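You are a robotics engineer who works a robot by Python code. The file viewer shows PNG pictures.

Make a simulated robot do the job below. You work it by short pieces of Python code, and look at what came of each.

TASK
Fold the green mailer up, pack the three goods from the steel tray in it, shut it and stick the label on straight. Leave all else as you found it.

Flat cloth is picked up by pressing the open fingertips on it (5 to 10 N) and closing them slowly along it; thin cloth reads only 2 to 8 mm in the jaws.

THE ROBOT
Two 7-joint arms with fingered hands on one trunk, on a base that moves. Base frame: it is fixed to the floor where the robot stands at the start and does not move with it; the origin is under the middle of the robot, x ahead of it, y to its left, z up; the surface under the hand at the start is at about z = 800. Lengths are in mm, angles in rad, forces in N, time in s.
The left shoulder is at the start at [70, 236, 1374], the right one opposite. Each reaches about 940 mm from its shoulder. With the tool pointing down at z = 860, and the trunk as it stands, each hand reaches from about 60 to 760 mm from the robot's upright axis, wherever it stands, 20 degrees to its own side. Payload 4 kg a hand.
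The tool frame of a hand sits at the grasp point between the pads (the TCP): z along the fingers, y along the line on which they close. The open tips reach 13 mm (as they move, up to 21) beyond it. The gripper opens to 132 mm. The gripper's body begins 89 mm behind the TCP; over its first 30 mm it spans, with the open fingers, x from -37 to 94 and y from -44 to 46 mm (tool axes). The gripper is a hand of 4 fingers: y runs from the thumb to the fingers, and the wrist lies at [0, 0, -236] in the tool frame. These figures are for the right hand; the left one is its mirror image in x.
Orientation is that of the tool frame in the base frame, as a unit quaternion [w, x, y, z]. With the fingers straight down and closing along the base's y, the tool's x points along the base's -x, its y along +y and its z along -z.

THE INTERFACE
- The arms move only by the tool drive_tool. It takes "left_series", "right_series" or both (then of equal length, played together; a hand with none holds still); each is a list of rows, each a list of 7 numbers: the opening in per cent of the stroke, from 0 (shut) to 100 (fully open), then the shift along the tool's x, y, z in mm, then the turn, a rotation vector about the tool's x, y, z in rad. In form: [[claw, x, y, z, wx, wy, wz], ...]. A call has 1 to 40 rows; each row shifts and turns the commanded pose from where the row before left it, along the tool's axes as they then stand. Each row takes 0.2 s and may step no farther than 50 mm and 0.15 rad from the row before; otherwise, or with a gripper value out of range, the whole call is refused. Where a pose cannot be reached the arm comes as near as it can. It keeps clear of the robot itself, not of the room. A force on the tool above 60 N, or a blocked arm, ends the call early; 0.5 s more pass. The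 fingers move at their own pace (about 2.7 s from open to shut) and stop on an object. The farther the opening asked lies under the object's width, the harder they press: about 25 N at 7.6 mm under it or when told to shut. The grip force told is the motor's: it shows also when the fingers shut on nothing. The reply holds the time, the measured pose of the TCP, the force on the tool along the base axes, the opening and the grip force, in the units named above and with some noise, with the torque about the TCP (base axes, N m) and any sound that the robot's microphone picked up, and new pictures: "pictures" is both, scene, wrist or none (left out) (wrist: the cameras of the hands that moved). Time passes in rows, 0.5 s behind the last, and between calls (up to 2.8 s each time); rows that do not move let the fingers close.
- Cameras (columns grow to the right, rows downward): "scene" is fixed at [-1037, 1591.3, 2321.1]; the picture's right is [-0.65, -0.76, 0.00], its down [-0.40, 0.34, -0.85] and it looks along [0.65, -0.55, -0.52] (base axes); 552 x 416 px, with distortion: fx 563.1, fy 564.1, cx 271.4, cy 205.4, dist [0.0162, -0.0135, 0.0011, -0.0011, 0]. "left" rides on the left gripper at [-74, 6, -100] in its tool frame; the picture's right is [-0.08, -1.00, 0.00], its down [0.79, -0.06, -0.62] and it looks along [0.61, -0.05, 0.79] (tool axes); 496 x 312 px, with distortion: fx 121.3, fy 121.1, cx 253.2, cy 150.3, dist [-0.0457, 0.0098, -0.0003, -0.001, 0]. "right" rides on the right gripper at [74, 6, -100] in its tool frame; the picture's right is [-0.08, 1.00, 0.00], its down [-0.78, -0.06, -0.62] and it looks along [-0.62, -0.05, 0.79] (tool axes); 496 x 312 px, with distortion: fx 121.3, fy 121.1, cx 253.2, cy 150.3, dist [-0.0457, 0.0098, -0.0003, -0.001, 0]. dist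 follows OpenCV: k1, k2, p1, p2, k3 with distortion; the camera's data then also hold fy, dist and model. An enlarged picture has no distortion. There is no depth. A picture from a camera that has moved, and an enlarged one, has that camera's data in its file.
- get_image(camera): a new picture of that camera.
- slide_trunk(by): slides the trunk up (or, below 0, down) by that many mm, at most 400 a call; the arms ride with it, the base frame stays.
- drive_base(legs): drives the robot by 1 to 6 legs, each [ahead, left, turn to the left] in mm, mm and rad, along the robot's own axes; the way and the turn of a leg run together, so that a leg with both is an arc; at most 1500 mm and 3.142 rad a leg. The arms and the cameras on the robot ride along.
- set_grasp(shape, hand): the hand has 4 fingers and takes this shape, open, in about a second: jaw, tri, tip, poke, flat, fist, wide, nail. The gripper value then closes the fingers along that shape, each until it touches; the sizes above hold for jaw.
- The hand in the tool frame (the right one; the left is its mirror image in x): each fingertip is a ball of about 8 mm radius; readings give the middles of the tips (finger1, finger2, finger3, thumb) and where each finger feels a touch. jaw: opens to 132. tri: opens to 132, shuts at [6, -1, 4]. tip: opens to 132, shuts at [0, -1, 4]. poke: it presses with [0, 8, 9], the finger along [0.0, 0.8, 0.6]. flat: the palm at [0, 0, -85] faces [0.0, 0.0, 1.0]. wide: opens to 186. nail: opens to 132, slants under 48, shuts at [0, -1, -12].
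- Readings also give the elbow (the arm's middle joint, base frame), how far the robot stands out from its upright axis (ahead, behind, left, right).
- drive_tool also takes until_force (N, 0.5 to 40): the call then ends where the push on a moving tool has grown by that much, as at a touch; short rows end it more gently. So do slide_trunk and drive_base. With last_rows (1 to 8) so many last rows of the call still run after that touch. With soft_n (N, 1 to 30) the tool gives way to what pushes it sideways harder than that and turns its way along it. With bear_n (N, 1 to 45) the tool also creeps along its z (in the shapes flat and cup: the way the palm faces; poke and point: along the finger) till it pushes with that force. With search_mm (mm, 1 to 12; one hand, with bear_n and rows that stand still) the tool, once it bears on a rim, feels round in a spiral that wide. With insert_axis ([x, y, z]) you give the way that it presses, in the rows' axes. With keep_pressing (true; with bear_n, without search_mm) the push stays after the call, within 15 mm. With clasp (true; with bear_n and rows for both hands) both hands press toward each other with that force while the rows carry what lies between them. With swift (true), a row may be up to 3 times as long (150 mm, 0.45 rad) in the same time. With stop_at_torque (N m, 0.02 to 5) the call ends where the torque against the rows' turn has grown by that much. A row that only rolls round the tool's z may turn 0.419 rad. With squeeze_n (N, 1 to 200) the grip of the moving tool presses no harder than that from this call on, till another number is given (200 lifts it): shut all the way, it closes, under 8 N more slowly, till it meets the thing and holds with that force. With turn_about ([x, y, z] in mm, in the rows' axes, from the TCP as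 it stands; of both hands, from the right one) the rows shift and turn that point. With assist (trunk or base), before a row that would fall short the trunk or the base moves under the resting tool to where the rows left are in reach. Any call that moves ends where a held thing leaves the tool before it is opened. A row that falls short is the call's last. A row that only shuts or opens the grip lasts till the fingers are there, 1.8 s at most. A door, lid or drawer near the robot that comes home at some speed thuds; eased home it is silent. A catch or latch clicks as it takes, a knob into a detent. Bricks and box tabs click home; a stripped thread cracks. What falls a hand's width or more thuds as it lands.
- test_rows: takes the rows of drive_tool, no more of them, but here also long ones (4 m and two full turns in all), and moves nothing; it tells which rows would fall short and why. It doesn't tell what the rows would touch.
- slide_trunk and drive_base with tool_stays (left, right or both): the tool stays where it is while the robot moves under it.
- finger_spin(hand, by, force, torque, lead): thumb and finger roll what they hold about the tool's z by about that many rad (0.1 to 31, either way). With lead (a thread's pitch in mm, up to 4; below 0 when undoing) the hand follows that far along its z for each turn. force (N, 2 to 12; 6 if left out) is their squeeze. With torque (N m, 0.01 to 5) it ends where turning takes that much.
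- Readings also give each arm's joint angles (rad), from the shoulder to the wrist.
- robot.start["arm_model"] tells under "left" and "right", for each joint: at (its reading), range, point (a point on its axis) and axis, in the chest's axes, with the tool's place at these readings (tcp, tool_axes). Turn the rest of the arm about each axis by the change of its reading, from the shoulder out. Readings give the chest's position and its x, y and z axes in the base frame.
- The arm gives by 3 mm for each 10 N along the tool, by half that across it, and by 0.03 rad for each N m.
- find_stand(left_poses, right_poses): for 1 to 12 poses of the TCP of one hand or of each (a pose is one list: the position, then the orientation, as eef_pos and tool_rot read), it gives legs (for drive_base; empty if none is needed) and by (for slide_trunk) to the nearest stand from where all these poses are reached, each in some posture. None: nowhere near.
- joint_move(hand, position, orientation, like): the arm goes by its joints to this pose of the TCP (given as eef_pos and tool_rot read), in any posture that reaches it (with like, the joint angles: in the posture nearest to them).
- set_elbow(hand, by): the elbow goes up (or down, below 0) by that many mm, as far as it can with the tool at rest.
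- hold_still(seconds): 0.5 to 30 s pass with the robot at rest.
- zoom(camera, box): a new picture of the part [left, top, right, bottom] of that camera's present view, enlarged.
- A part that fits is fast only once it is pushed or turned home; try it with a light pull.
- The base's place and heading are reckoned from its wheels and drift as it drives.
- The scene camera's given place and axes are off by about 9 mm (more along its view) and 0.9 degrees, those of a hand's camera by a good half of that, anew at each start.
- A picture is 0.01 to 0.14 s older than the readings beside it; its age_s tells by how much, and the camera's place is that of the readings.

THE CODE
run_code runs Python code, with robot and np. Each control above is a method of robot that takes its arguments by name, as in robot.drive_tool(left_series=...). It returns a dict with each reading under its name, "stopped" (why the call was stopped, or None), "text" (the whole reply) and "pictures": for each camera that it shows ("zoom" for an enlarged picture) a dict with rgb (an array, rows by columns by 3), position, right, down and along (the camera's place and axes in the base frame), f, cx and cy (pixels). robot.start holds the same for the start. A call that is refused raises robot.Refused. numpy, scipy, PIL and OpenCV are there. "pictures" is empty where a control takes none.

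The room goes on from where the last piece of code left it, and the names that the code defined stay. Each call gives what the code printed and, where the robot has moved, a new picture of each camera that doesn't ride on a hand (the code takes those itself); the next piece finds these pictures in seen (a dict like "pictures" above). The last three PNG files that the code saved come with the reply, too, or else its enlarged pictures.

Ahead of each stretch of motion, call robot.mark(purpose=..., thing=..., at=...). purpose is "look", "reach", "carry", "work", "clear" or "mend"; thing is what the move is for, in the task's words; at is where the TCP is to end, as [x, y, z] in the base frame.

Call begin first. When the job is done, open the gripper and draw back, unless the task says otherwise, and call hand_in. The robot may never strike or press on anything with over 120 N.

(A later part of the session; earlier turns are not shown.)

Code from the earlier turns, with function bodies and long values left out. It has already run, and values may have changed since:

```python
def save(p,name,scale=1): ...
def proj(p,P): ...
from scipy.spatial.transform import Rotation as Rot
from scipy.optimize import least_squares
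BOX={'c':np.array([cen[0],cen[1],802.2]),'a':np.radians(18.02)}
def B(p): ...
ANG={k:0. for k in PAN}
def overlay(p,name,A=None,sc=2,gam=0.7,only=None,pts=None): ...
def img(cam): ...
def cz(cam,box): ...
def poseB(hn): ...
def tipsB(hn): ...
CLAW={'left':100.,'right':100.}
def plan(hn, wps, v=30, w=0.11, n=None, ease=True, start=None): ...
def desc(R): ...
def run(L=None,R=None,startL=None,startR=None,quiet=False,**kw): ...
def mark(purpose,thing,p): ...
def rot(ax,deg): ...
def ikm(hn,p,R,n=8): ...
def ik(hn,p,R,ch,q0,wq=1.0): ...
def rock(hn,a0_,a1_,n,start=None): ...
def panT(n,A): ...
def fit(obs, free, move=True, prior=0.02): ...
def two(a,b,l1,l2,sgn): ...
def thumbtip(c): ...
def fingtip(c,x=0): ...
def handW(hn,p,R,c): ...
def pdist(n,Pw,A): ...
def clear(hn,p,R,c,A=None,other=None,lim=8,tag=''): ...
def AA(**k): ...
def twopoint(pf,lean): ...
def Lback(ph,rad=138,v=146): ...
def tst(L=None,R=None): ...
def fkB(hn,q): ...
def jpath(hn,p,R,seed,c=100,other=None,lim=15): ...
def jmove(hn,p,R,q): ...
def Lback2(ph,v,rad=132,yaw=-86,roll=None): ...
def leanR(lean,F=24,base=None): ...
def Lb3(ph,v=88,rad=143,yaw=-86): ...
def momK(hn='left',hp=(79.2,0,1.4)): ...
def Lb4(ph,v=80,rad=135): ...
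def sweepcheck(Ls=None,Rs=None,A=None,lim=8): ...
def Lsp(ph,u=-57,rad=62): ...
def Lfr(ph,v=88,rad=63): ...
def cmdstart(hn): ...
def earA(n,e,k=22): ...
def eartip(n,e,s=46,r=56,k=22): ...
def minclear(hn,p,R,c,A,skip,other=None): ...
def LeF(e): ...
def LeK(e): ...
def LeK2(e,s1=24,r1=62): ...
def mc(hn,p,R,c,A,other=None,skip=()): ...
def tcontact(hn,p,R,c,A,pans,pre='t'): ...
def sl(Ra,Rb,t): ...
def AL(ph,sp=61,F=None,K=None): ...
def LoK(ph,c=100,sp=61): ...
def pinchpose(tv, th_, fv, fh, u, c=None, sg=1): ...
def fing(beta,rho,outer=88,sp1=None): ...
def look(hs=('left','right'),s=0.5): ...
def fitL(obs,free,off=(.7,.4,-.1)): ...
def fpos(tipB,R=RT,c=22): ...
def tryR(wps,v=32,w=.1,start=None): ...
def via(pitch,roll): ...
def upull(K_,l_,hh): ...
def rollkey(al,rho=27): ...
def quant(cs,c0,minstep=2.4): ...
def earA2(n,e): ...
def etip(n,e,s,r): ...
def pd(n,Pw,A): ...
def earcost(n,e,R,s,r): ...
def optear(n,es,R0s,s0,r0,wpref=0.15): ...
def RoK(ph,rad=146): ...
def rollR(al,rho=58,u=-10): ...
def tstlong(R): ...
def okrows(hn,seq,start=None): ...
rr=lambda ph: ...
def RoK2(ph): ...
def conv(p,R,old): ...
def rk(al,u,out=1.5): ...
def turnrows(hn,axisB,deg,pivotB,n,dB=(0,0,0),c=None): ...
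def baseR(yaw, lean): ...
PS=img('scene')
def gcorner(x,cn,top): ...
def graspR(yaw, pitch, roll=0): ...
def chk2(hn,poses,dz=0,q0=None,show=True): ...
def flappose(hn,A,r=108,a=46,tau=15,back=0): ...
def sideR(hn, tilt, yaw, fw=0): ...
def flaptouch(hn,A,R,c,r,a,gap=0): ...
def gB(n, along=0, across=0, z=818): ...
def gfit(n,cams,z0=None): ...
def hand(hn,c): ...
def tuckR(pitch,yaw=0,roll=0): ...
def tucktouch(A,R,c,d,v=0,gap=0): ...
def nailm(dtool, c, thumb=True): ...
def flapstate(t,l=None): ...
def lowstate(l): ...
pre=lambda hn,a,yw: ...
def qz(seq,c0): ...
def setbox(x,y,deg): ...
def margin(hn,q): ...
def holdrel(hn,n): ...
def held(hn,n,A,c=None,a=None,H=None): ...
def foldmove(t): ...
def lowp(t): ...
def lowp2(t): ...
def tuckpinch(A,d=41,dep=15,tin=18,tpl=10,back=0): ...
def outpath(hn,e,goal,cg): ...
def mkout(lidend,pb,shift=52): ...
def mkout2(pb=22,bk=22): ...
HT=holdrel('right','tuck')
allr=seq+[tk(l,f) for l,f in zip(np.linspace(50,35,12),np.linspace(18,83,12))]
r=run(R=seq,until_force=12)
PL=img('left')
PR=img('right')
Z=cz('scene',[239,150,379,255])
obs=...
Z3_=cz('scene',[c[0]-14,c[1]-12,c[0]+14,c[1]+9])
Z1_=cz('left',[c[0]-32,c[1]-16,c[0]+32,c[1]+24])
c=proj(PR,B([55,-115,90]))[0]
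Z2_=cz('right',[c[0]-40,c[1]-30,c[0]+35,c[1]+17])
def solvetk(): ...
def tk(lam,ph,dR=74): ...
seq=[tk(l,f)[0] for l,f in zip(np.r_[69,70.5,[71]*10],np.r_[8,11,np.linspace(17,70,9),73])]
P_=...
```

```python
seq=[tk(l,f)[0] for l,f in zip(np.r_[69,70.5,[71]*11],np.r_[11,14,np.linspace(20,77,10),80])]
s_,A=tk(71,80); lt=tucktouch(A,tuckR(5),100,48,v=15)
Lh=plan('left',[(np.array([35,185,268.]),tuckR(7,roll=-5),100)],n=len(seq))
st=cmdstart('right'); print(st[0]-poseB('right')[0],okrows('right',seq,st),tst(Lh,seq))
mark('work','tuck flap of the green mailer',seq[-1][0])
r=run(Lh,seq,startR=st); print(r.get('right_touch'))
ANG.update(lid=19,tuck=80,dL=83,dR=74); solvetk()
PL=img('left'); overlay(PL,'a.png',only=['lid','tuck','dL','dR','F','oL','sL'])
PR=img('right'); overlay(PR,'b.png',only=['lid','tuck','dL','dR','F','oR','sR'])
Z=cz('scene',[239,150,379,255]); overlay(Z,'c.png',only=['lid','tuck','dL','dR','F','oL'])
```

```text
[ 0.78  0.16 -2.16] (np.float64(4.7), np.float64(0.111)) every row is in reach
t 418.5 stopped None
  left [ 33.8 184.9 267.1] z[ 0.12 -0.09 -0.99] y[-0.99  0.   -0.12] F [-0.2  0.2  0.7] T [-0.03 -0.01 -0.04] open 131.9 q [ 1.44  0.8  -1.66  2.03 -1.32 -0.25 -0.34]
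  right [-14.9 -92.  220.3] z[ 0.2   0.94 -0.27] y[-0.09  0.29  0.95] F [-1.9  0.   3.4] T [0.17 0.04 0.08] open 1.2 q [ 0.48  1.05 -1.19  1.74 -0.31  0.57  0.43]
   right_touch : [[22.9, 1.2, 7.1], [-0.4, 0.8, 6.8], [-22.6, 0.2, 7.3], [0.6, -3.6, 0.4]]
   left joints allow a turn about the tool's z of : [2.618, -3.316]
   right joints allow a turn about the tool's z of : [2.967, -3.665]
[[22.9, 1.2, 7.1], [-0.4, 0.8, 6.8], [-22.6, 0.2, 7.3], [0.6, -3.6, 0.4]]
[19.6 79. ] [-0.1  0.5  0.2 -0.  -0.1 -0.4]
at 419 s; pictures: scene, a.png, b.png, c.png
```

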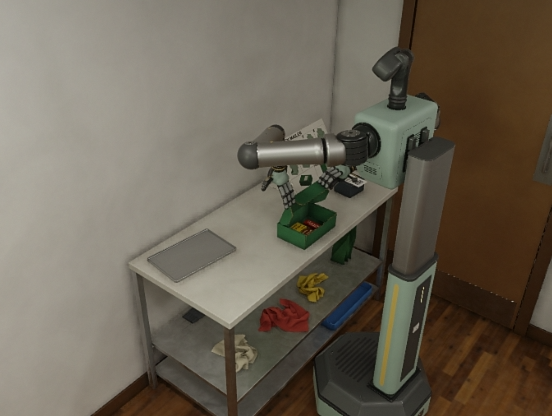

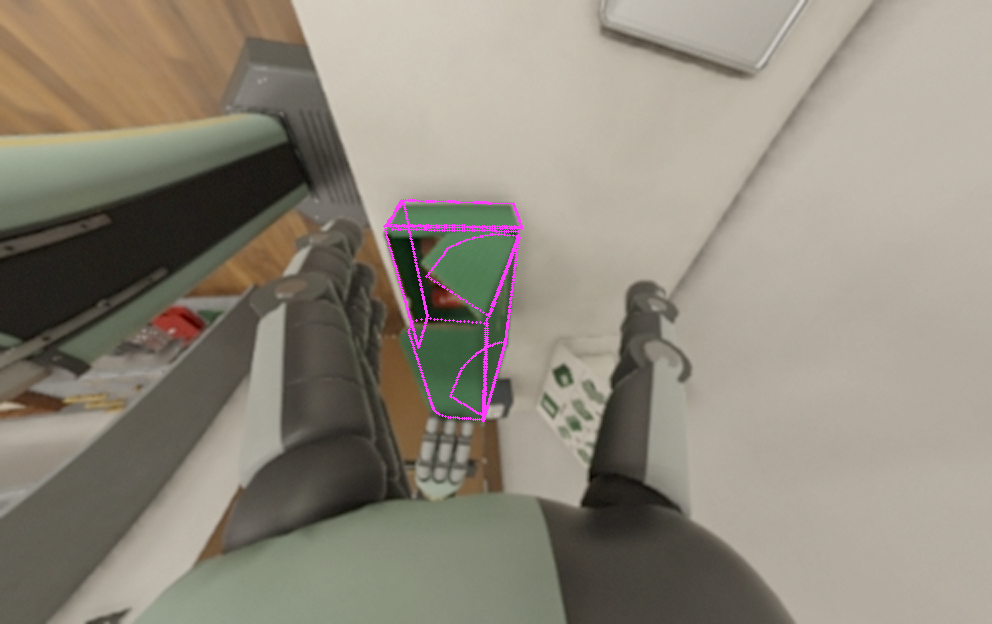

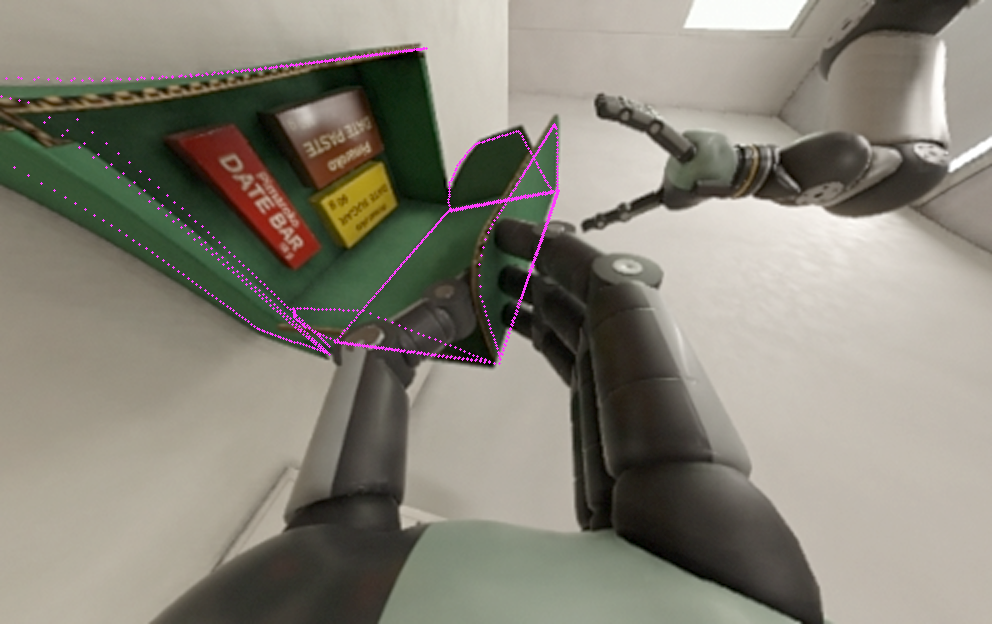

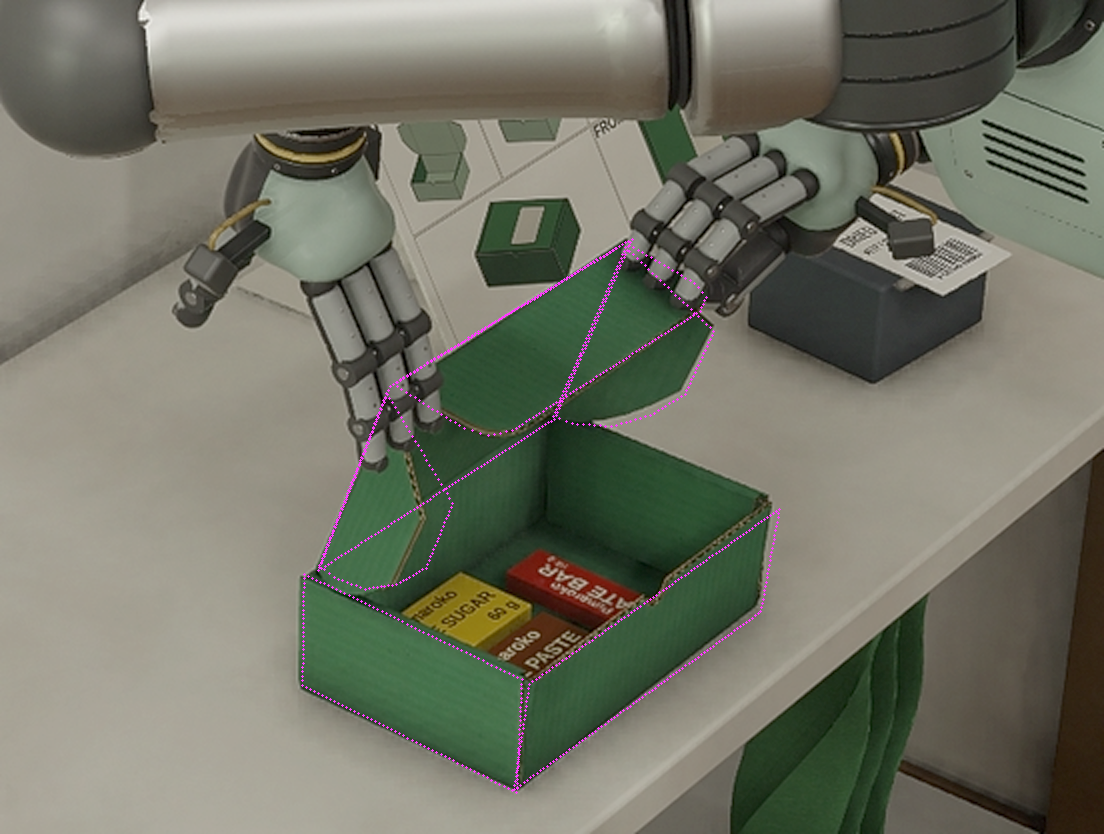

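```python
ANG.update(lid=18,tuck=77,dL=70,dR=72)
obs=[(Z,(516,791),'oL',(-80.7,123.5)),(Z,(301,686),'oL',(80.7,123.5)),(Z,(302,576),'oL',(80.7,202.5)),(Z,(773,505),'F',(-157,-121)),(Z,(757,608),'base',(-80,-122)),(Z,(712,327),'dR',(280,-181)),(Z,(683,389),'dR',(226,-181)),(Z,(628,240),'lid',(312,-112.5)),(Z,(423,517),'dL',(280,181)),(Z,(396,582),'dL',(226,181)),
(PR,(497,366),'lid',(312,-112.5)),(PR,(555,115),'tuck',(380,95)),(PR,(523,125),'dL',(280,181)),(PR,(423,46),'F',(-157,121)),(PL,(490,320),'lid',(312,112.5)),(PL,(421,264),'dL',(280,181)),(PL,(403,204),'oL',(-80.7,123.5)),(PL,(513,204),'oL',(80.7,123.5))]
fit(obs,['lid','tuck','dL','dR','K']); print(BOX,np.degrees(BOX['a'])); solvetk()
c=proj(PS,B([60,115,90]))[0]; Z3_=cz('scene',[c[0]-14,c[1]-12,c[0]+14,c[1]+9]); save(Z3_,'a.png',2)
c=proj(PS,B([60,-115,90]))[0]; Z3_=cz('scene',[c[0]-14,c[1]-12,c[0]+14,c[1]+9]); save(Z3_,'b.png',2)
overlay(Z,'c.png',only=['lid','tuck','dL','dR','F','oL'])
```

```text
{'lid': np.float64(18.0), 'tuck': np.float64(78.5), 'dL': np.float64(62.5), 'dR': np.float64(70.4), 'K': np.float64(91.9)} move [ 3.26 -0.65  1.74] res [ 2.5 -0.5 -0.   0.1  0.2 -0.5 -0.2 -1.6  0.6 -2.6  0.5 -0.1 -0.2  0.2  0.7 -0.5  1.6  0.3  0.9 -0.2  0.1 -1.1  0.1  5.2  1.   1.6  1.   1.5 -8.7 -0.1  2.8
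 -6.8 -2.9 -2.3 -0.1 -2.6]
{'c': array([534.51,  55.67, 800.9 ]), 'a': np.float64(0.18766505548851714)} 10.752415641580438
[18.9 77.6] [ 0.3 -0.7 -0.8 -0.   0.4  2.7]
at 419 s; pictures: a.png, b.png, c.png
```

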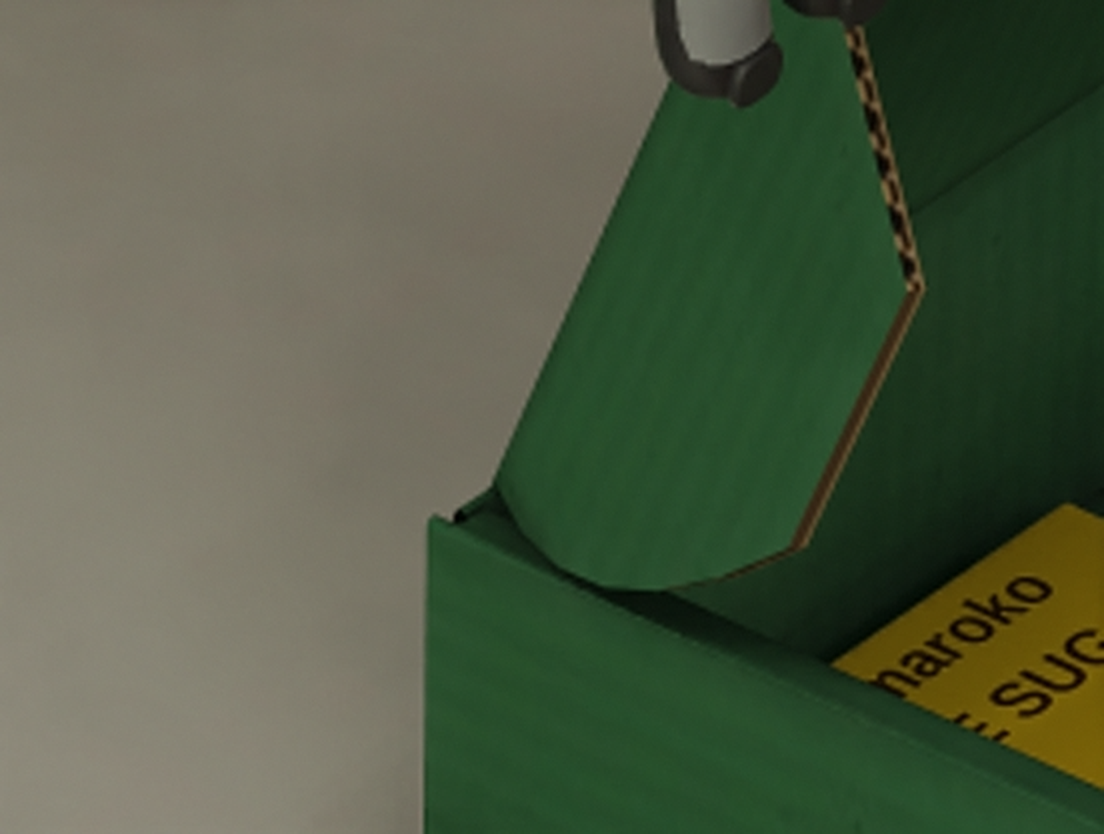

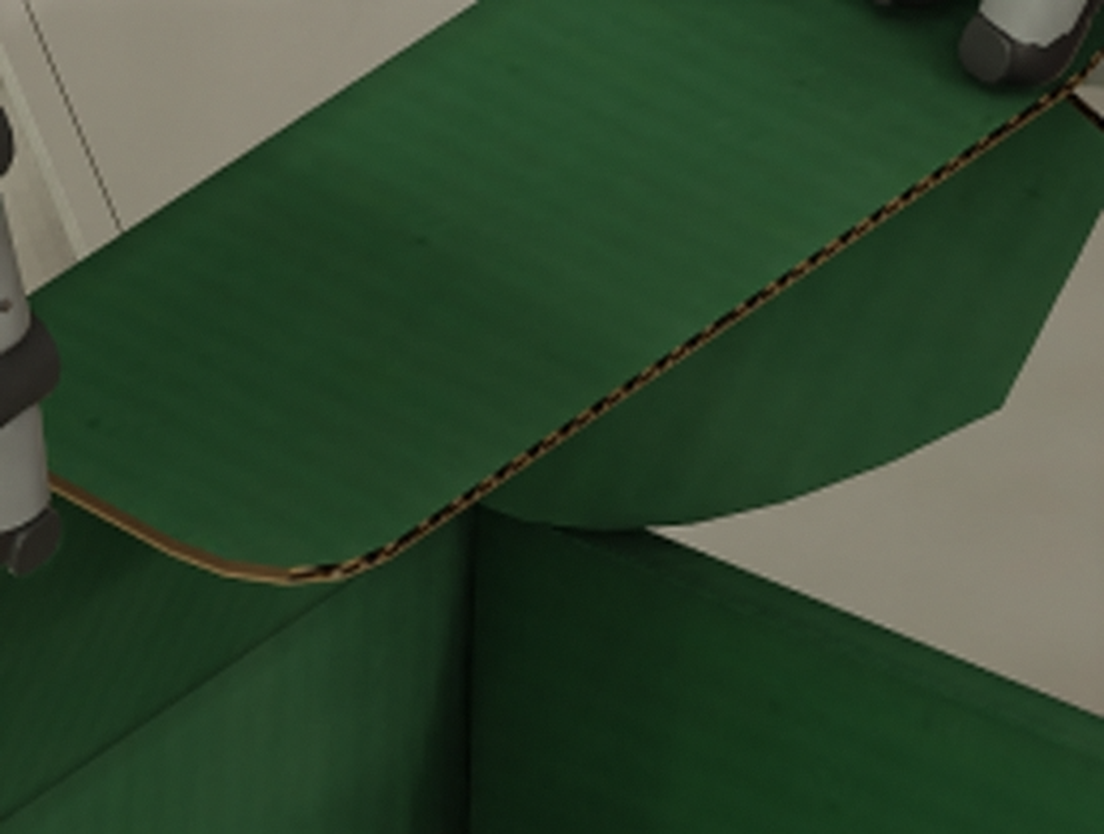

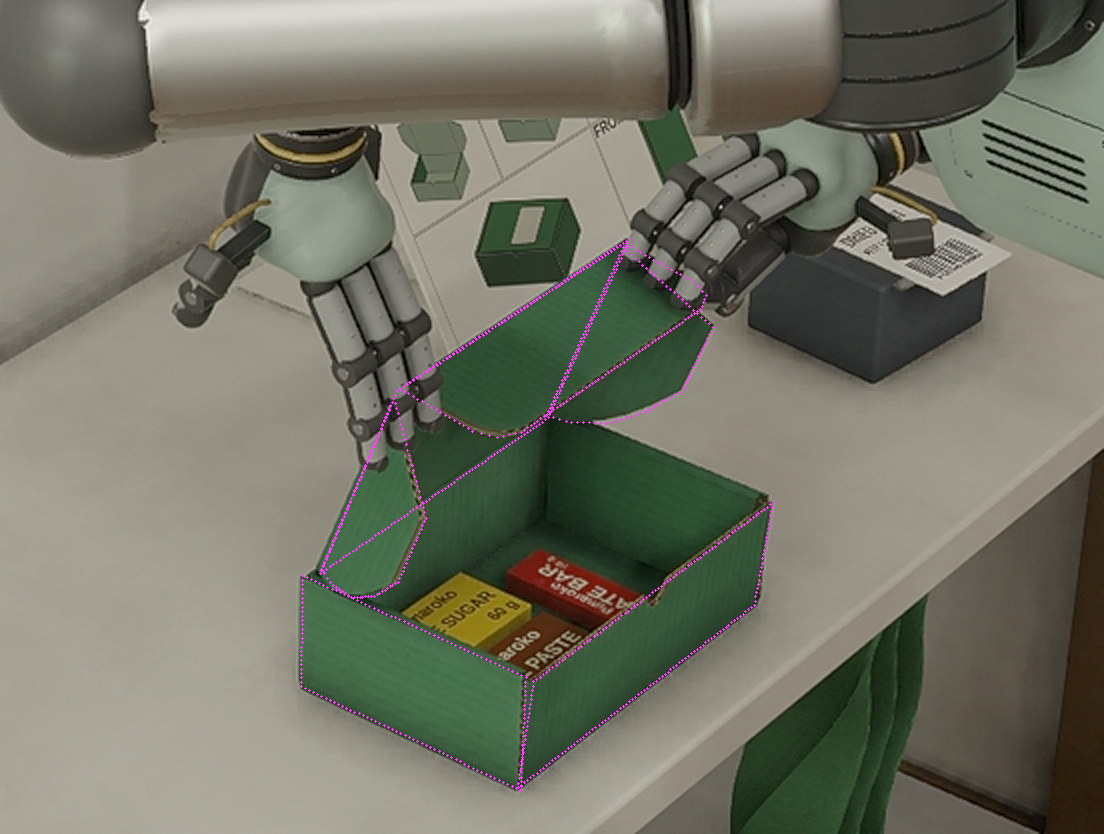

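```python
res=[]
for c in (45,60,80,100):
  for tl in (35,45,55):
    for yw in (5,15,25,35):
      for fw in (0,15):
        R=sideR('right',tl,yw,fw); ms=[]
        for l,tu in ((15,20),(15,40),(40,40),(57,20),(57,40)):
            A=AA(dR=97,dL=97,lid=l,K=90,tuck=tu); s_=flaptouch('right',A,R,c,110,50); so=flaptouch('left',A,sideR('left',tl,yw,fw),c,105,38)
            m=mc('right',*s_,A,other=so,skip=[('dR','ttip'),('dR','t0')]); m2=mc('left',*so,A,skip=[('dL','ttip'),('dL','t0')]); d=R.T@panT('dR',A)[0][:,2]; m=min(m,m2); ms.append((m[0],nailm(d,c),m[1]))
        res.append((min(m[0] for m in ms),round(min(m[1] for m in ms),1),c,tl,yw,fw,min(ms)[2]))
for x in sorted([a for a in res if a[0]>=4],key=lambda a:-a[1])[:16]: print(x)
```

```text
(5.6, np.float64(5.3), 100, 45, 35, 0, ('sR', np.str_('ttip')))
(4.5, np.float64(5.2), 100, 45, 35, 15, ('dL', np.str_('t1')))
(5.6, np.float64(5.2), 100, 55, 35, 0, ('sR', np.str_('ttip')))
(5.6, np.float64(5.0), 100, 55, 35, 15, ('sR', np.str_('ttip')))
(5.6, np.float64(4.1), 80, 45, 35, 15, ('sR', np.str_('ttip')))
(5.6, np.float64(3.8), 80, 55, 35, 0, ('sR', np.str_('ttip')))
(5.5, np.float64(3.8), 100, 35, 25, 0, ('dL', np.str_('t1')))
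(4.0, np.float64(3.8), 100, 35, 25, 15, ('dL', np.str_('t1')))
(5.6, np.float64(3.7), 80, 55, 35, 15, ('sR', np.str_('ttip')))
(5.6, np.float64(3.5), 100, 45, 25, 0, ('sR', np.str_('ttip')))
(5.6, np.float64(3.4), 100, 45, 25, 15, ('sR', np.str_('ttip')))
(5.6, np.float64(3.4), 100, 55, 25, 0, ('sR', np.str_('ttip')))
(5.6, np.float64(3.2), 100, 55, 25, 15, ('sR', np.str_('ttip')))
(5.6, np.float64(2.9), 60, 45, 35, 15, ('sR', np.str_('ttip')))
(5.6, np.float64(2.9), 80, 35, 25, 15, ('dL', np.str_('t1')))
(4.1, np.float64(2.8), 80, 35, 25, 0, ('tuck', np.str_('f2')))
at 419 s; pictures: none, as the robot has not moved
```

```python
Ar=AA(K=90,lid=16,tuck=28,dL=60,dR=68)
CF_=100
def fl2(hn,A,yw,gap=0): return flaptouch(hn,A,sideR(hn,45,yw),100,*((110,51) if hn=='right' else (105,39)),gap=gap)
pL1,pR1=fl2('left',Ar,20,10),fl2('right',Ar,22,10)
pr,Rr=poseB('right'); pl,Rl=poseB('left')
rel=[(pr+[1,-1,5],Rr,8),(pr+[3,-2,12],Rr,16),(pr+[5,-3,20],Rr,24),(pr+[7,-5,28],Rr,32),(pr+[9,-9,35],Rr,40),(pr+[10,-18,40],Rr,48),(pr+[10,-36,42],Rr,55)]
CLAW['right']=55
wr=[(pr+[6,-68,36],sl(Rr,pR1[1],.15),62),(pR1[0]+[5,-62,42],sl(Rr,pR1[1],.7),90),(pR1[0]+[5,-22,10],pR1[1],100),pR1]
Rb_=rel+qz(plan('right',wr,v=28,w=.125,start=rel[-1][:2]),55); CLAW['right']=0
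Lb_=plan('left',[(pL1[0]+[12,42,40],sl(Rl,pL1[1],.7),100),(pL1[0]+[5,16,10],pL1[1],100),pL1],n=len(Rb_))
print(len(Rb_),okrows('right',Rb_),okrows('left',Lb_),tst(Lb_,Rb_))
for i,(a,b) in enumerate(zip(Lb_,Rb_)): print(i,mc('left',*a,Ar,other=b),mc('right',*b,Ar,skip=[('tuck','')] if i<5 else ()),mc('right',*b,AA(K=90,lid=12,tuck=15,dR=55),skip=[('tuck','')] if i<5 else ()))
```

```text
23 (np.float64(18.1), np.float64(0.11)) (np.float64(9.7), np.float64(0.04)) every row is in reach
0 (57.9, ('tuck', np.str_('f1'))) (10.0, ('dR', np.str_('t2'))) (14.1, ('dR', np.str_('t2')))
1 (59.6, ('tuck', np.str_('f1'))) (13.1, ('dR', np.str_('t1'))) (14.1, ('dR', np.str_('t2')))
2 (62.2, ('tuck', np.str_('f1'))) (16.1, ('dR', np.str_('t1'))) (16.2, ('dR', np.str_('t2')))
3 (64.9, ('tuck', np.str_('f1'))) (17.5, ('dR', np.str_('t1'))) (20.0, ('dR', np.str_('t2')))
4 (67.8, ('tuck', np.str_('f1'))) (19.3, ('dR', np.str_('t1'))) (23.2, ('dR', np.str_('t1')))
5 (70.8, ('tuck', np.str_('f1'))) (8.6, ('tuck', np.str_('ftip'))) (2.2, ('tuck', np.str_('ftip')))
6 (73.9, ('tuck', np.str_('f1'))) (16.2, ('dR', np.str_('ttip'))) (14.3, ('tuck', np.str_('ftip')))
7 (72.4, ('lid', np.str_('ttip'))) (18.3, ('dR', np.str_('ttip'))) (16.5, ('dR', np.str_('ttip')))
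8 (69.7, ('dL', np.str_('ttip'))) (26.2, ('dR', np.str_('ttip'))) (16.5, ('dR', np.str_('ttip')))
9 (66.6, ('dL', np.str_('ttip'))) (36.1, ('tuck', np.str_('ftip'))) (22.2, ('dR', np.str_('ttip')))
10 (63.5, ('dL', np.str_('ttip'))) (38.2, ('tuck', np.str_('ftip'))) (27.8, ('dR', np.str_('ttip')))
11 (60.4, ('dL', np.str_('ttip'))) (41.5, ('tuck', np.str_('ftip'))) (34.4, ('dR', np.str_('ttip')))
12 (57.3, ('dL', np.str_('ttip'))) (47.4, ('tuck', np.str_('ftip'))) (40.8, ('dR', np.str_('ttip')))
13 (54.4, ('dL', np.str_('ttip'))) (56.1, ('tuck', np.str_('ftip'))) (46.4, ('dR', np.str_('ttip')))
14 (51.5, ('dL', np.str_('ttip'))) (65.9, ('dR', np.str_('ttip'))) (50.9, ('dR', np.str_('ttip')))
15 (48.1, ('dL', np.str_('ttip'))) (68.8, ('dR', np.str_('ttip'))) (53.8, ('dR', np.str_('ttip')))
16 (44.2, ('dL', np.str_('ttip'))) (70.6, ('dR', np.str_('ttip'))) (55.0, ('dR', np.str_('ttip')))
17 (39.6, ('dL', np.str_('ttip'))) (68.0, ('dR', np.str_('ttip'))) (51.6, ('dR', np.str_('ttip')))
18 (34.3, ('dL', np.str_('ttip'))) (59.4, ('dR', np.str_('ttip'))) (41.9, ('dR', np.str_('ttip')))
19 (28.3, ('dL', np.str_('ttip'))) (46.9, ('dR', np.str_('ttip'))) (28.5, ('dR', np.str_('ttip')))
20 (19.9, ('dL', np.str_('ttip'))) (32.1, ('dR', np.str_('ttip'))) (14.6, ('dR', np.str_('ttip')))
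21 (12.6, ('dL', np.str_('ttip'))) (16.8, ('dR', np.str_('ttip'))) (0.2, ('dR', np.str_('ttip')))
22 (9.5, ('dL', np.str_('ttip'))) (9.5, ('dR', np.str_('ttip'))) (-6.8, ('dR', np.str_('ttip')))
at 419 s; pictures: scene
```

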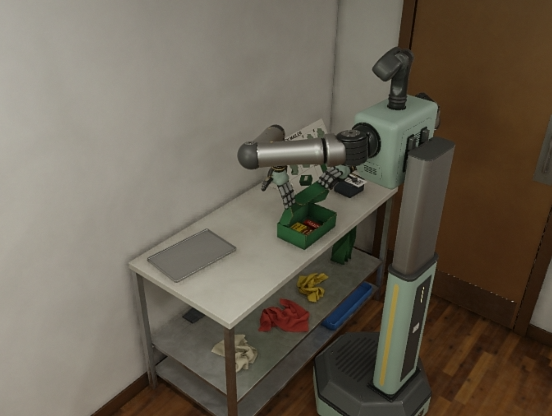

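```python
mark('mend','dust flaps of the green mailer',pR1[0])
r=run(Lb_[:21],Rb_[:21],squeeze_n=200); ANG.update(Ar)
PL=img('left'); overlay(PL,'a.png',only=['lid','tuck','dL','dR','F','oL','sL'])
PR=img('right'); overlay(PR,'b.png',only=['lid','tuck','dL','dR','F','oR','sR'])
Z=cz('scene',[239,150,379,255]); overlay(Z,'c.png',only=['lid','tuck','dL','dR','F','oL'])
```

```text
t 424.5 stopped None
  left [-40.9 136.7 182.9] z[ 0.24 -0.66 -0.71] y[-0.94 -0.34 -0.  ] F [-0.2  1.2  0.2] T [ 0.02 -0.    0.01] open 131.9 q [ 0.87  1.16 -1.71  2.1  -0.24 -0.2  -0.68]
  right [ -55.1 -146.   186.7] z[ 0.27  0.65 -0.71] y[-0.92  0.38 -0.  ] F [0.  0.6 0.7] T [-0.02 -0.01  0.  ] open 131.4 q [ 0.63  1.22 -1.34  2.03 -0.45 -0.02 -0.81]
   left joints allow a turn about the tool's z of : [2.443, -3.665]
   right joints allow a turn about the tool's z of : [3.84, -2.269]
at 425 s; pictures: scene, a.png, b.png, c.png
```

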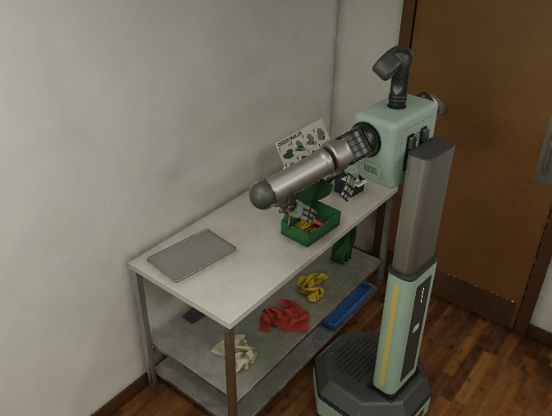

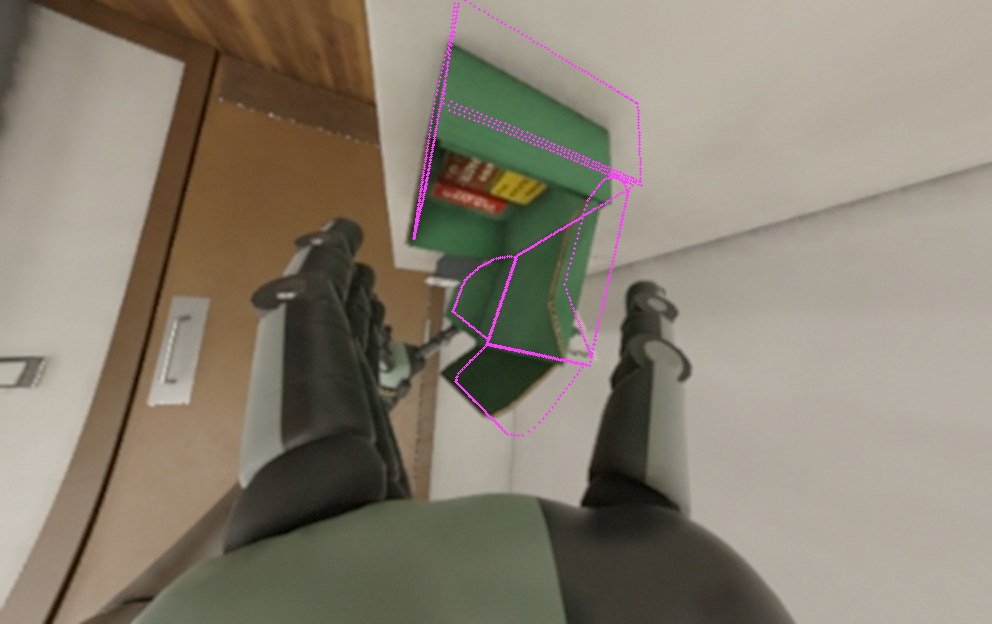

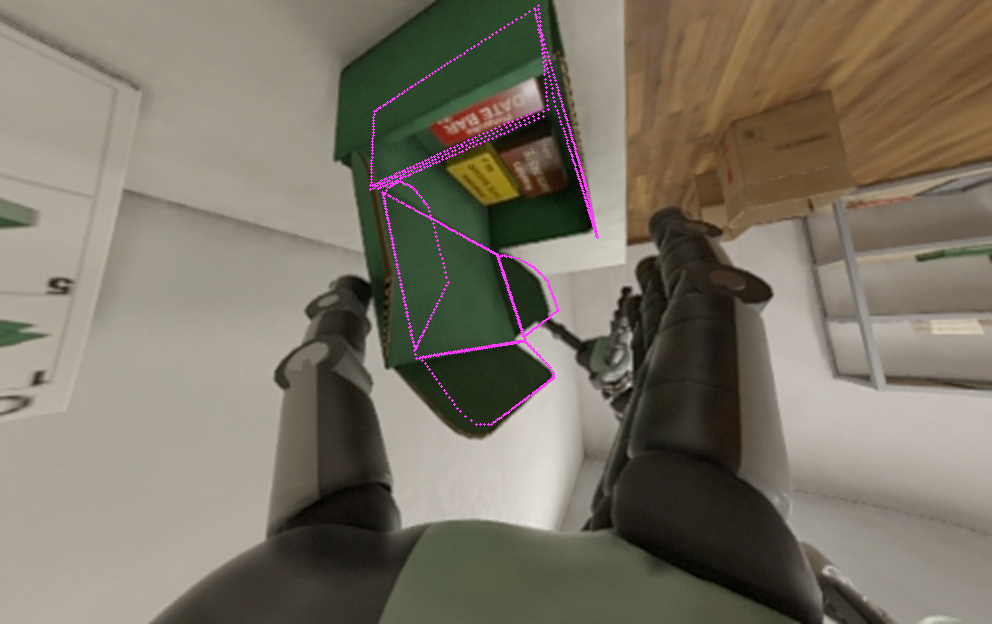

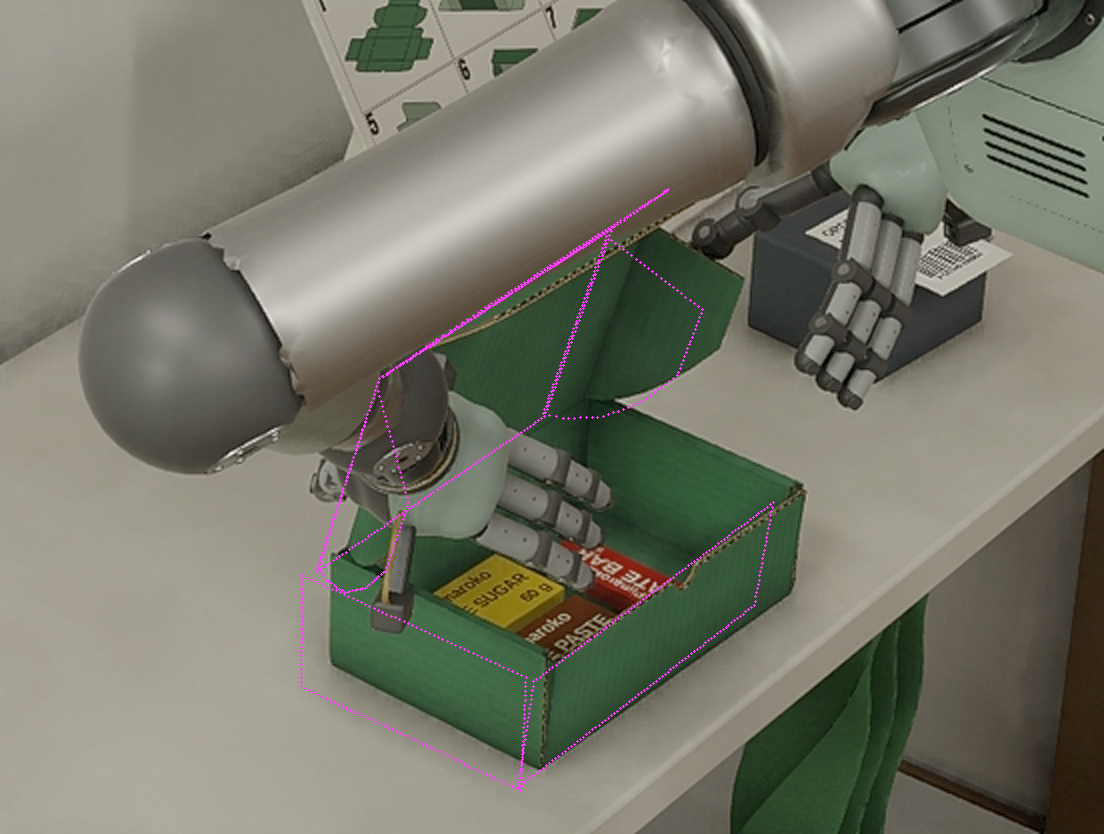

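```python
obs=[(Z,(541,770),'oL',(-80.7,123.5)),(Z,(330,665),'oL',(80.7,123.5)),(Z,(331,553),'oL',(80.7,202.5)),(Z,(806,490),'F',(-157,-121)),(Z,(791,592),'base',(-80,-122)),(Z,(743,277),'dR',(280,-181)),(Z,(722,345),'dR',(226,-181)),
(PR,(388,366),'lid',(312,-112.5)),(PR,(517,341),'lid',(312,112.5)),(PR,(341,71),'oR',(80.7,-123.5)),(PR,(334,158),'oR',(80.7,-202.5)),(PR,(551,311),'dL',(280,181)),(PR,(552,377),'tuck',(380,95)),(PR,(592,232),'F',(-157,121)),
(PL,(564,364),'lid',(312,112.5)),(PL,(553,300),'dL',(280,181)),(PL,(452,43),'oL',(-80.7,123.5)),(PL,(608,129),'oL',(80.7,123.5)),(PL,(612,200),'oL',(80.7,202.5)),(PL,(441,372),'tuck',(380,-95)),(PL,(407,245),'F',(-157,-121))]
fit(obs,['lid','tuck','dL','dR','K']); print(BOX,np.degrees(BOX['a']))
overlay(PL,'a.png',only=['lid','tuck','dL','dR','F','oL','sL']); overlay(PR,'b.png',only=['lid','tuck','dL','dR','F','oR','sR'])
print(tipsB('left')[3],tipsB('right')[3])
for hn,n in (('left','dL'),('right','dR')):
    Rm,t=panT(n,ANG); q=(tipsB(hn)[3]-t)@Rm; print(hn,'r',q[0]-157.5,'a',abs(q[1])-112.5,'w',q[2])
```

```text
{'lid': np.float64(11.1), 'tuck': np.float64(35.5), 'dL': np.float64(51.9), 'dR': np.float64(54.2), 'K': np.float64(93.6)} move [ -2.32 -28.97  -2.42] res [ 1.1 -1.3  0.9 -2.8  1.4 -1.8  0.2 -0.6  0.2 -1.1  3.   0.5  1.5 -0.3  0.7 -0.4 -0.1  2.1  1.8  4.3  2.6  5.1 -0.8  0.9 -1.6 -2.3  1.2 -0.9 -0.4 -2.4 -0.3
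 -2.1 -0.1 -1.4  3.1  1.6  0.5  2.9  4.3 -0.4  1.1 -3.5]
{'c': array([537.63,  26.77, 800.9 ]), 'a': np.float64(0.14541845137877987)} 8.331863527332454
[ 25.41 190.31 180.11] [  24.39 -143.05  185.37]
left r 109.65230301937777 a 65.30253523313493 w -46.2827693757972
right r 115.00249222685568 a 35.42662019553538 w -10.722249001190004
at 425 s; pictures: a.png, b.png
```

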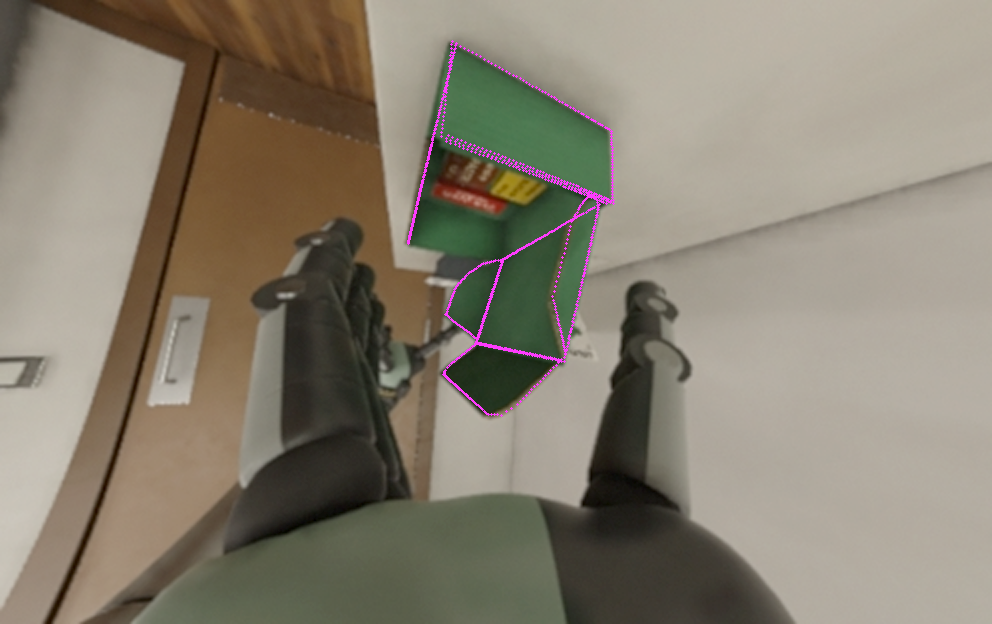

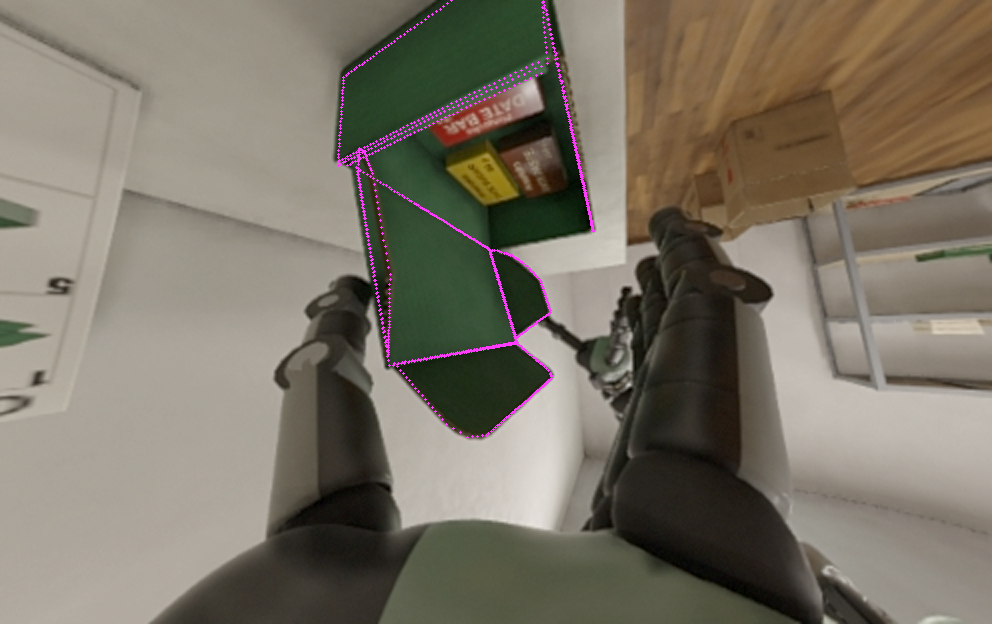

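```python
ANG.update(K=90,lid=14.5)
def fl3(hn,A,yw,gap=0,a=None,r=None): return flaptouch(hn,A,sideR(hn,45,yw),100,r or (110 if hn=='right' else 106),a or (48 if hn=='right' else 40),gap=gap)
A0=dict(ANG)
a1,b1=fl3('left',A0,18,1,a=44),fl3('right',A0,20,1.5,a=50)
La=plan('left',[a1],n=5); Ra=plan('right',[b1],n=5)
for t in [.1,.25,.42,.59,.76,.9,1]:
    A=AA(dL=A0['dL']+(98-A0['dL'])*t,dR=A0['dR']+(98-A0['dR'])*t,lid=14.5+t*1)
    La.append(fl3('left',A,18+10*t,a=44-4*t)); Ra.append(fl3('right',A,20+8*t,a=50-3*t))
    print(mc('left',*La[-1],A,other=Ra[-1],skip=[('dL','ttip')]),mc('right',*Ra[-1],A,skip=[('dR','ttip')]))
print(okrows('left',La),okrows('right',Ra),tst(La,Ra))
mark('work','dust flaps of the green mailer',Ra[-1][0])
r=run(La,Ra); ANG.update(A)
PL=img('left'); overlay(PL,'a.png',only=['lid','tuck','dL','dR','F','oL','sL'])
PR=img('right'); overlay(PR,'b.png',only=['lid','tuck','dL','dR','F','oR','sR'])
Z=cz('scene',[239,150,379,255]); overlay(Z,'c.png',only=['lid','tuck','dL','dR','F','oL'])
```

```text
(1.8, ('dL', np.str_('t0'))) (1.7, ('dR', np.str_('t0')))
(2.1, ('dL', np.str_('t0'))) (2.1, ('dR', np.str_('t0')))
(2.5, ('dL', np.str_('t0'))) (2.5, ('dR', np.str_('t0')))
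(2.9, ('dL', np.str_('t0'))) (2.9, ('dR', np.str_('t0')))
(3.2, ('dL', np.str_('t0'))) (3.2, ('dR', np.str_('t0')))
(3.4, ('dL', np.str_('t0'))) (3.4, ('dR', np.str_('t0')))
(3.5, ('dL', np.str_('t0'))) (3.5, ('dR', np.str_('t0')))
(np.float64(12.1), np.float64(0.03)) (np.float64(7.8), np.float64(0.024)) every row is in reach
t 427.6 stopped None
  left [-56.9  85.2 175.6] z[ 0.33 -0.62 -0.71] y[-0.88 -0.47  0.01] F [-0.6  2.  -0.8] T [-0.03  0.07  0.15] open 132.0 q [ 0.83  0.96 -1.74  2.14 -0.14 -0.48 -0.6 ]
  right [-63.1 -82.9 175.3] z[ 0.33  0.62 -0.71] y[-0.88  0.47 -0.  ] F [ 0.5 -2.1  1. ] T [-0.   -0.02 -0.13] open 131.9 q [ 0.57  1.18 -1.4   2.12 -0.29 -0.23 -0.74]
   left_touch : [None, None, None, [5.4, -73.4, 7.8]]
   right_touch : [None, None, None, [-6.7, -73.2, 7.2]]
   left joints allow a turn about the tool's z of : [2.618, -3.84]
   right joints allow a turn about the tool's z of : [3.84, -2.269]
at 428 s; pictures: scene, a.png, b.png, c.png
```

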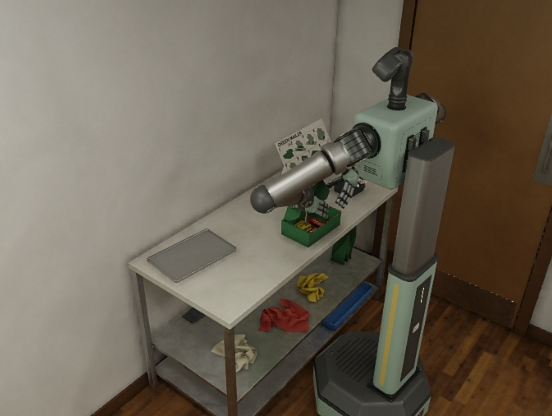

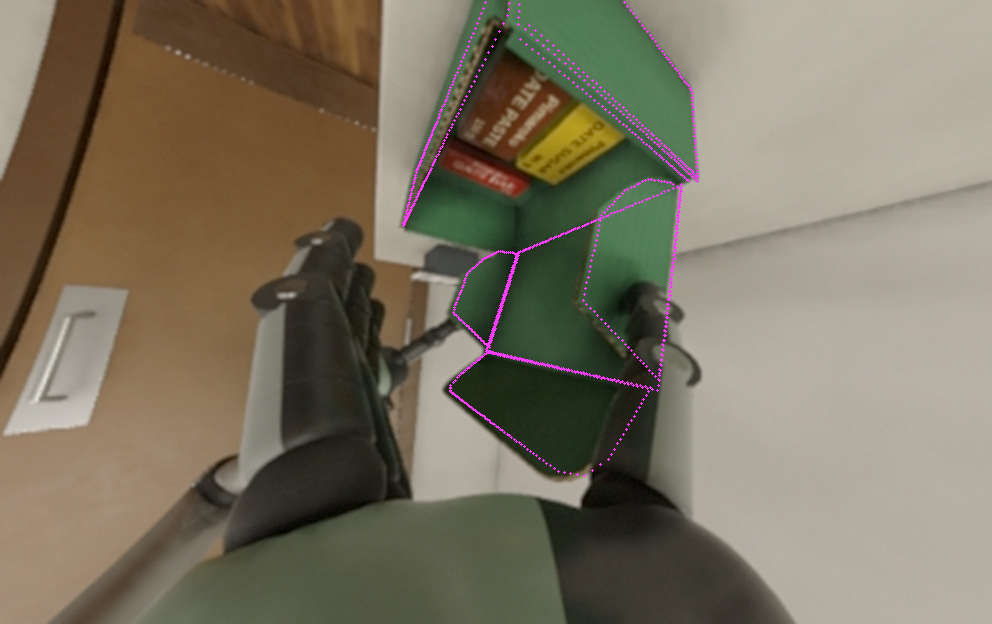

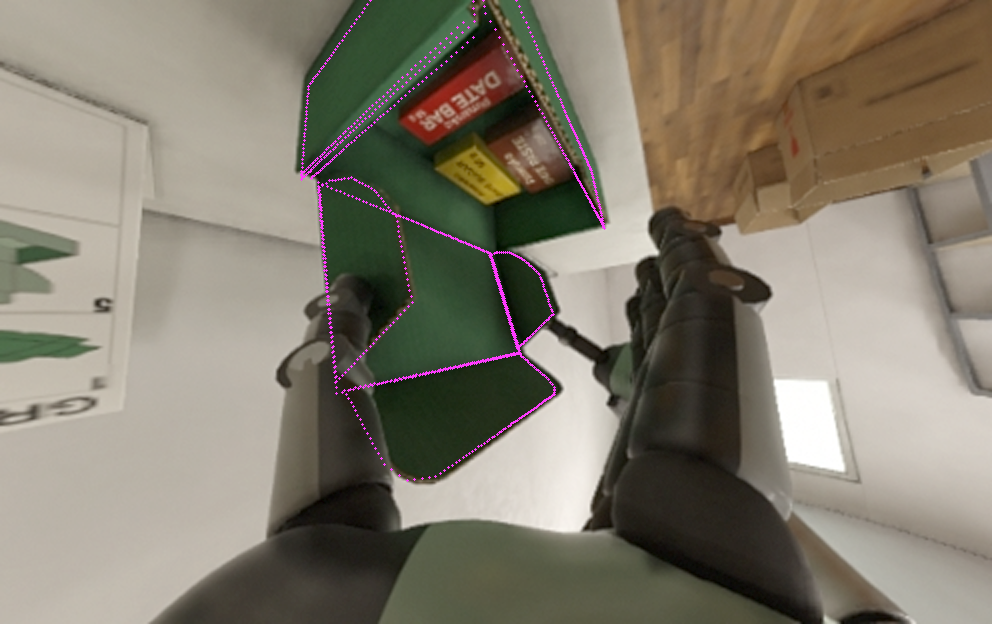

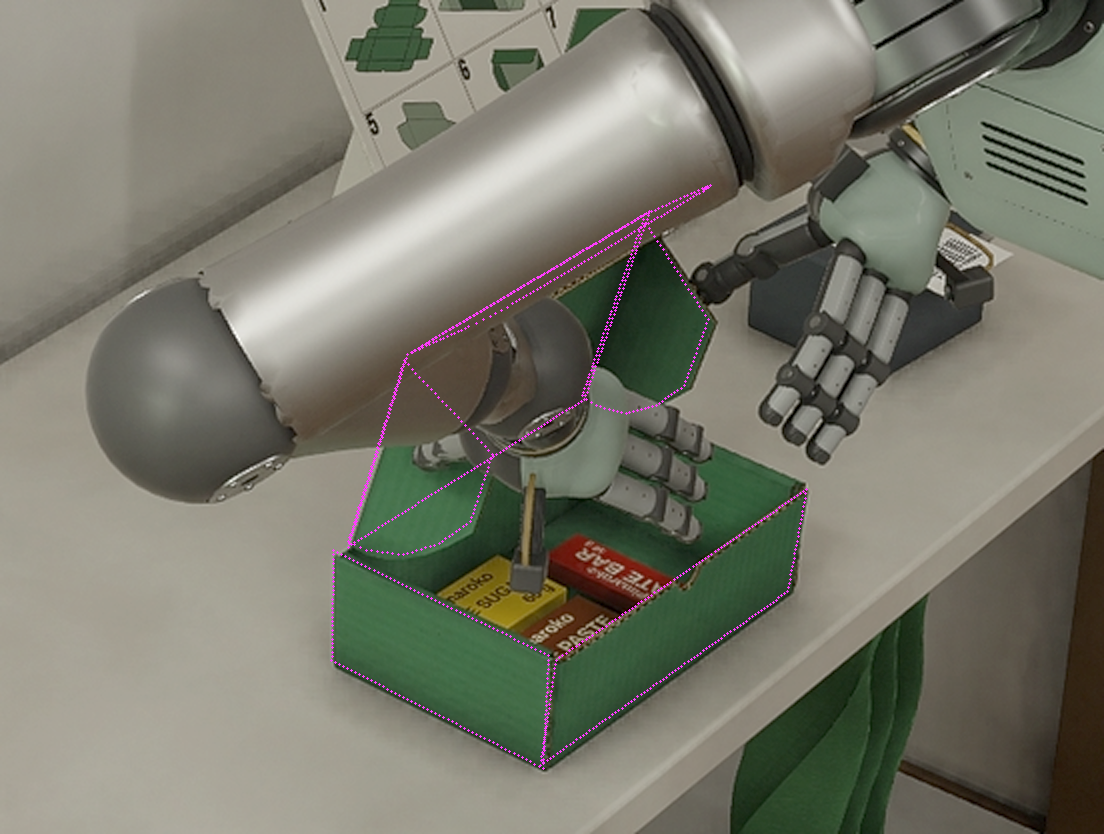

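```python
La=[];Ra=[]
for l in np.r_[17,np.linspace(20,54,9),56.3,57]:
    A=AA(dL=99,dR=99,lid=l); La.append(fl3('left',A,28,a=40)); Ra.append(fl3('right',A,28,a=47))
print(mc('left',*La[-1],A,other=Ra[-1],skip=[('dL','t')]),mc('right',*Ra[-1],A,skip=[('dR','t')]),okrows('left',La),okrows('right',Ra),tst(La,Ra))
mark('work','lid of the green mailer',Ra[-1][0])
r=run(La,Ra); ANG.update(A)
PL=img('left'); overlay(PL,'a.png',only=['lid','tuck','dL','dR','F','oL','sL'])
PR=img('right'); overlay(PR,'b.png',only=['lid','tuck','dL','dR','F','oR','sR'])
Z=cz('scene',[239,150,379,255]); overlay(Z,'c.png',only=['lid','tuck','dL','dR','F','oL'])
```

```text
(11.7, ('sL', np.str_('ttip'))) (8.1, ('sR', np.str_('ttip'))) (np.float64(8.4), np.float64(0.008)) (np.float64(8.9), np.float64(0.005)) every row is in reach
t 430.5 stopped None
  left [-99.   82.6 104.9] z[ 0.33 -0.62 -0.71] y[-0.89 -0.47 -0.  ] F [ 0.3  0.1 -0.5] T [ 0.06 -0.02 -0.02] open 132.4 q [ 0.66  0.89 -1.81  2.    0.09 -0.44 -0.81]
  right [-106.5  -84.1  103.4] z[ 0.33  0.62 -0.71] y[-0.88  0.47  0.  ] F [-0.5 -0.4  0. ] T [0.   0.   0.01] open 132.0 q [ 0.41  1.11 -1.47  1.99 -0.1  -0.19 -0.93]
   left joints allow a turn about the tool's z of : [2.443, -4.014]
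   right joints allow a turn about the tool's z of : [4.014, -2.094]
at 431 s; pictures: scene, a.png, b.png, c.png
```

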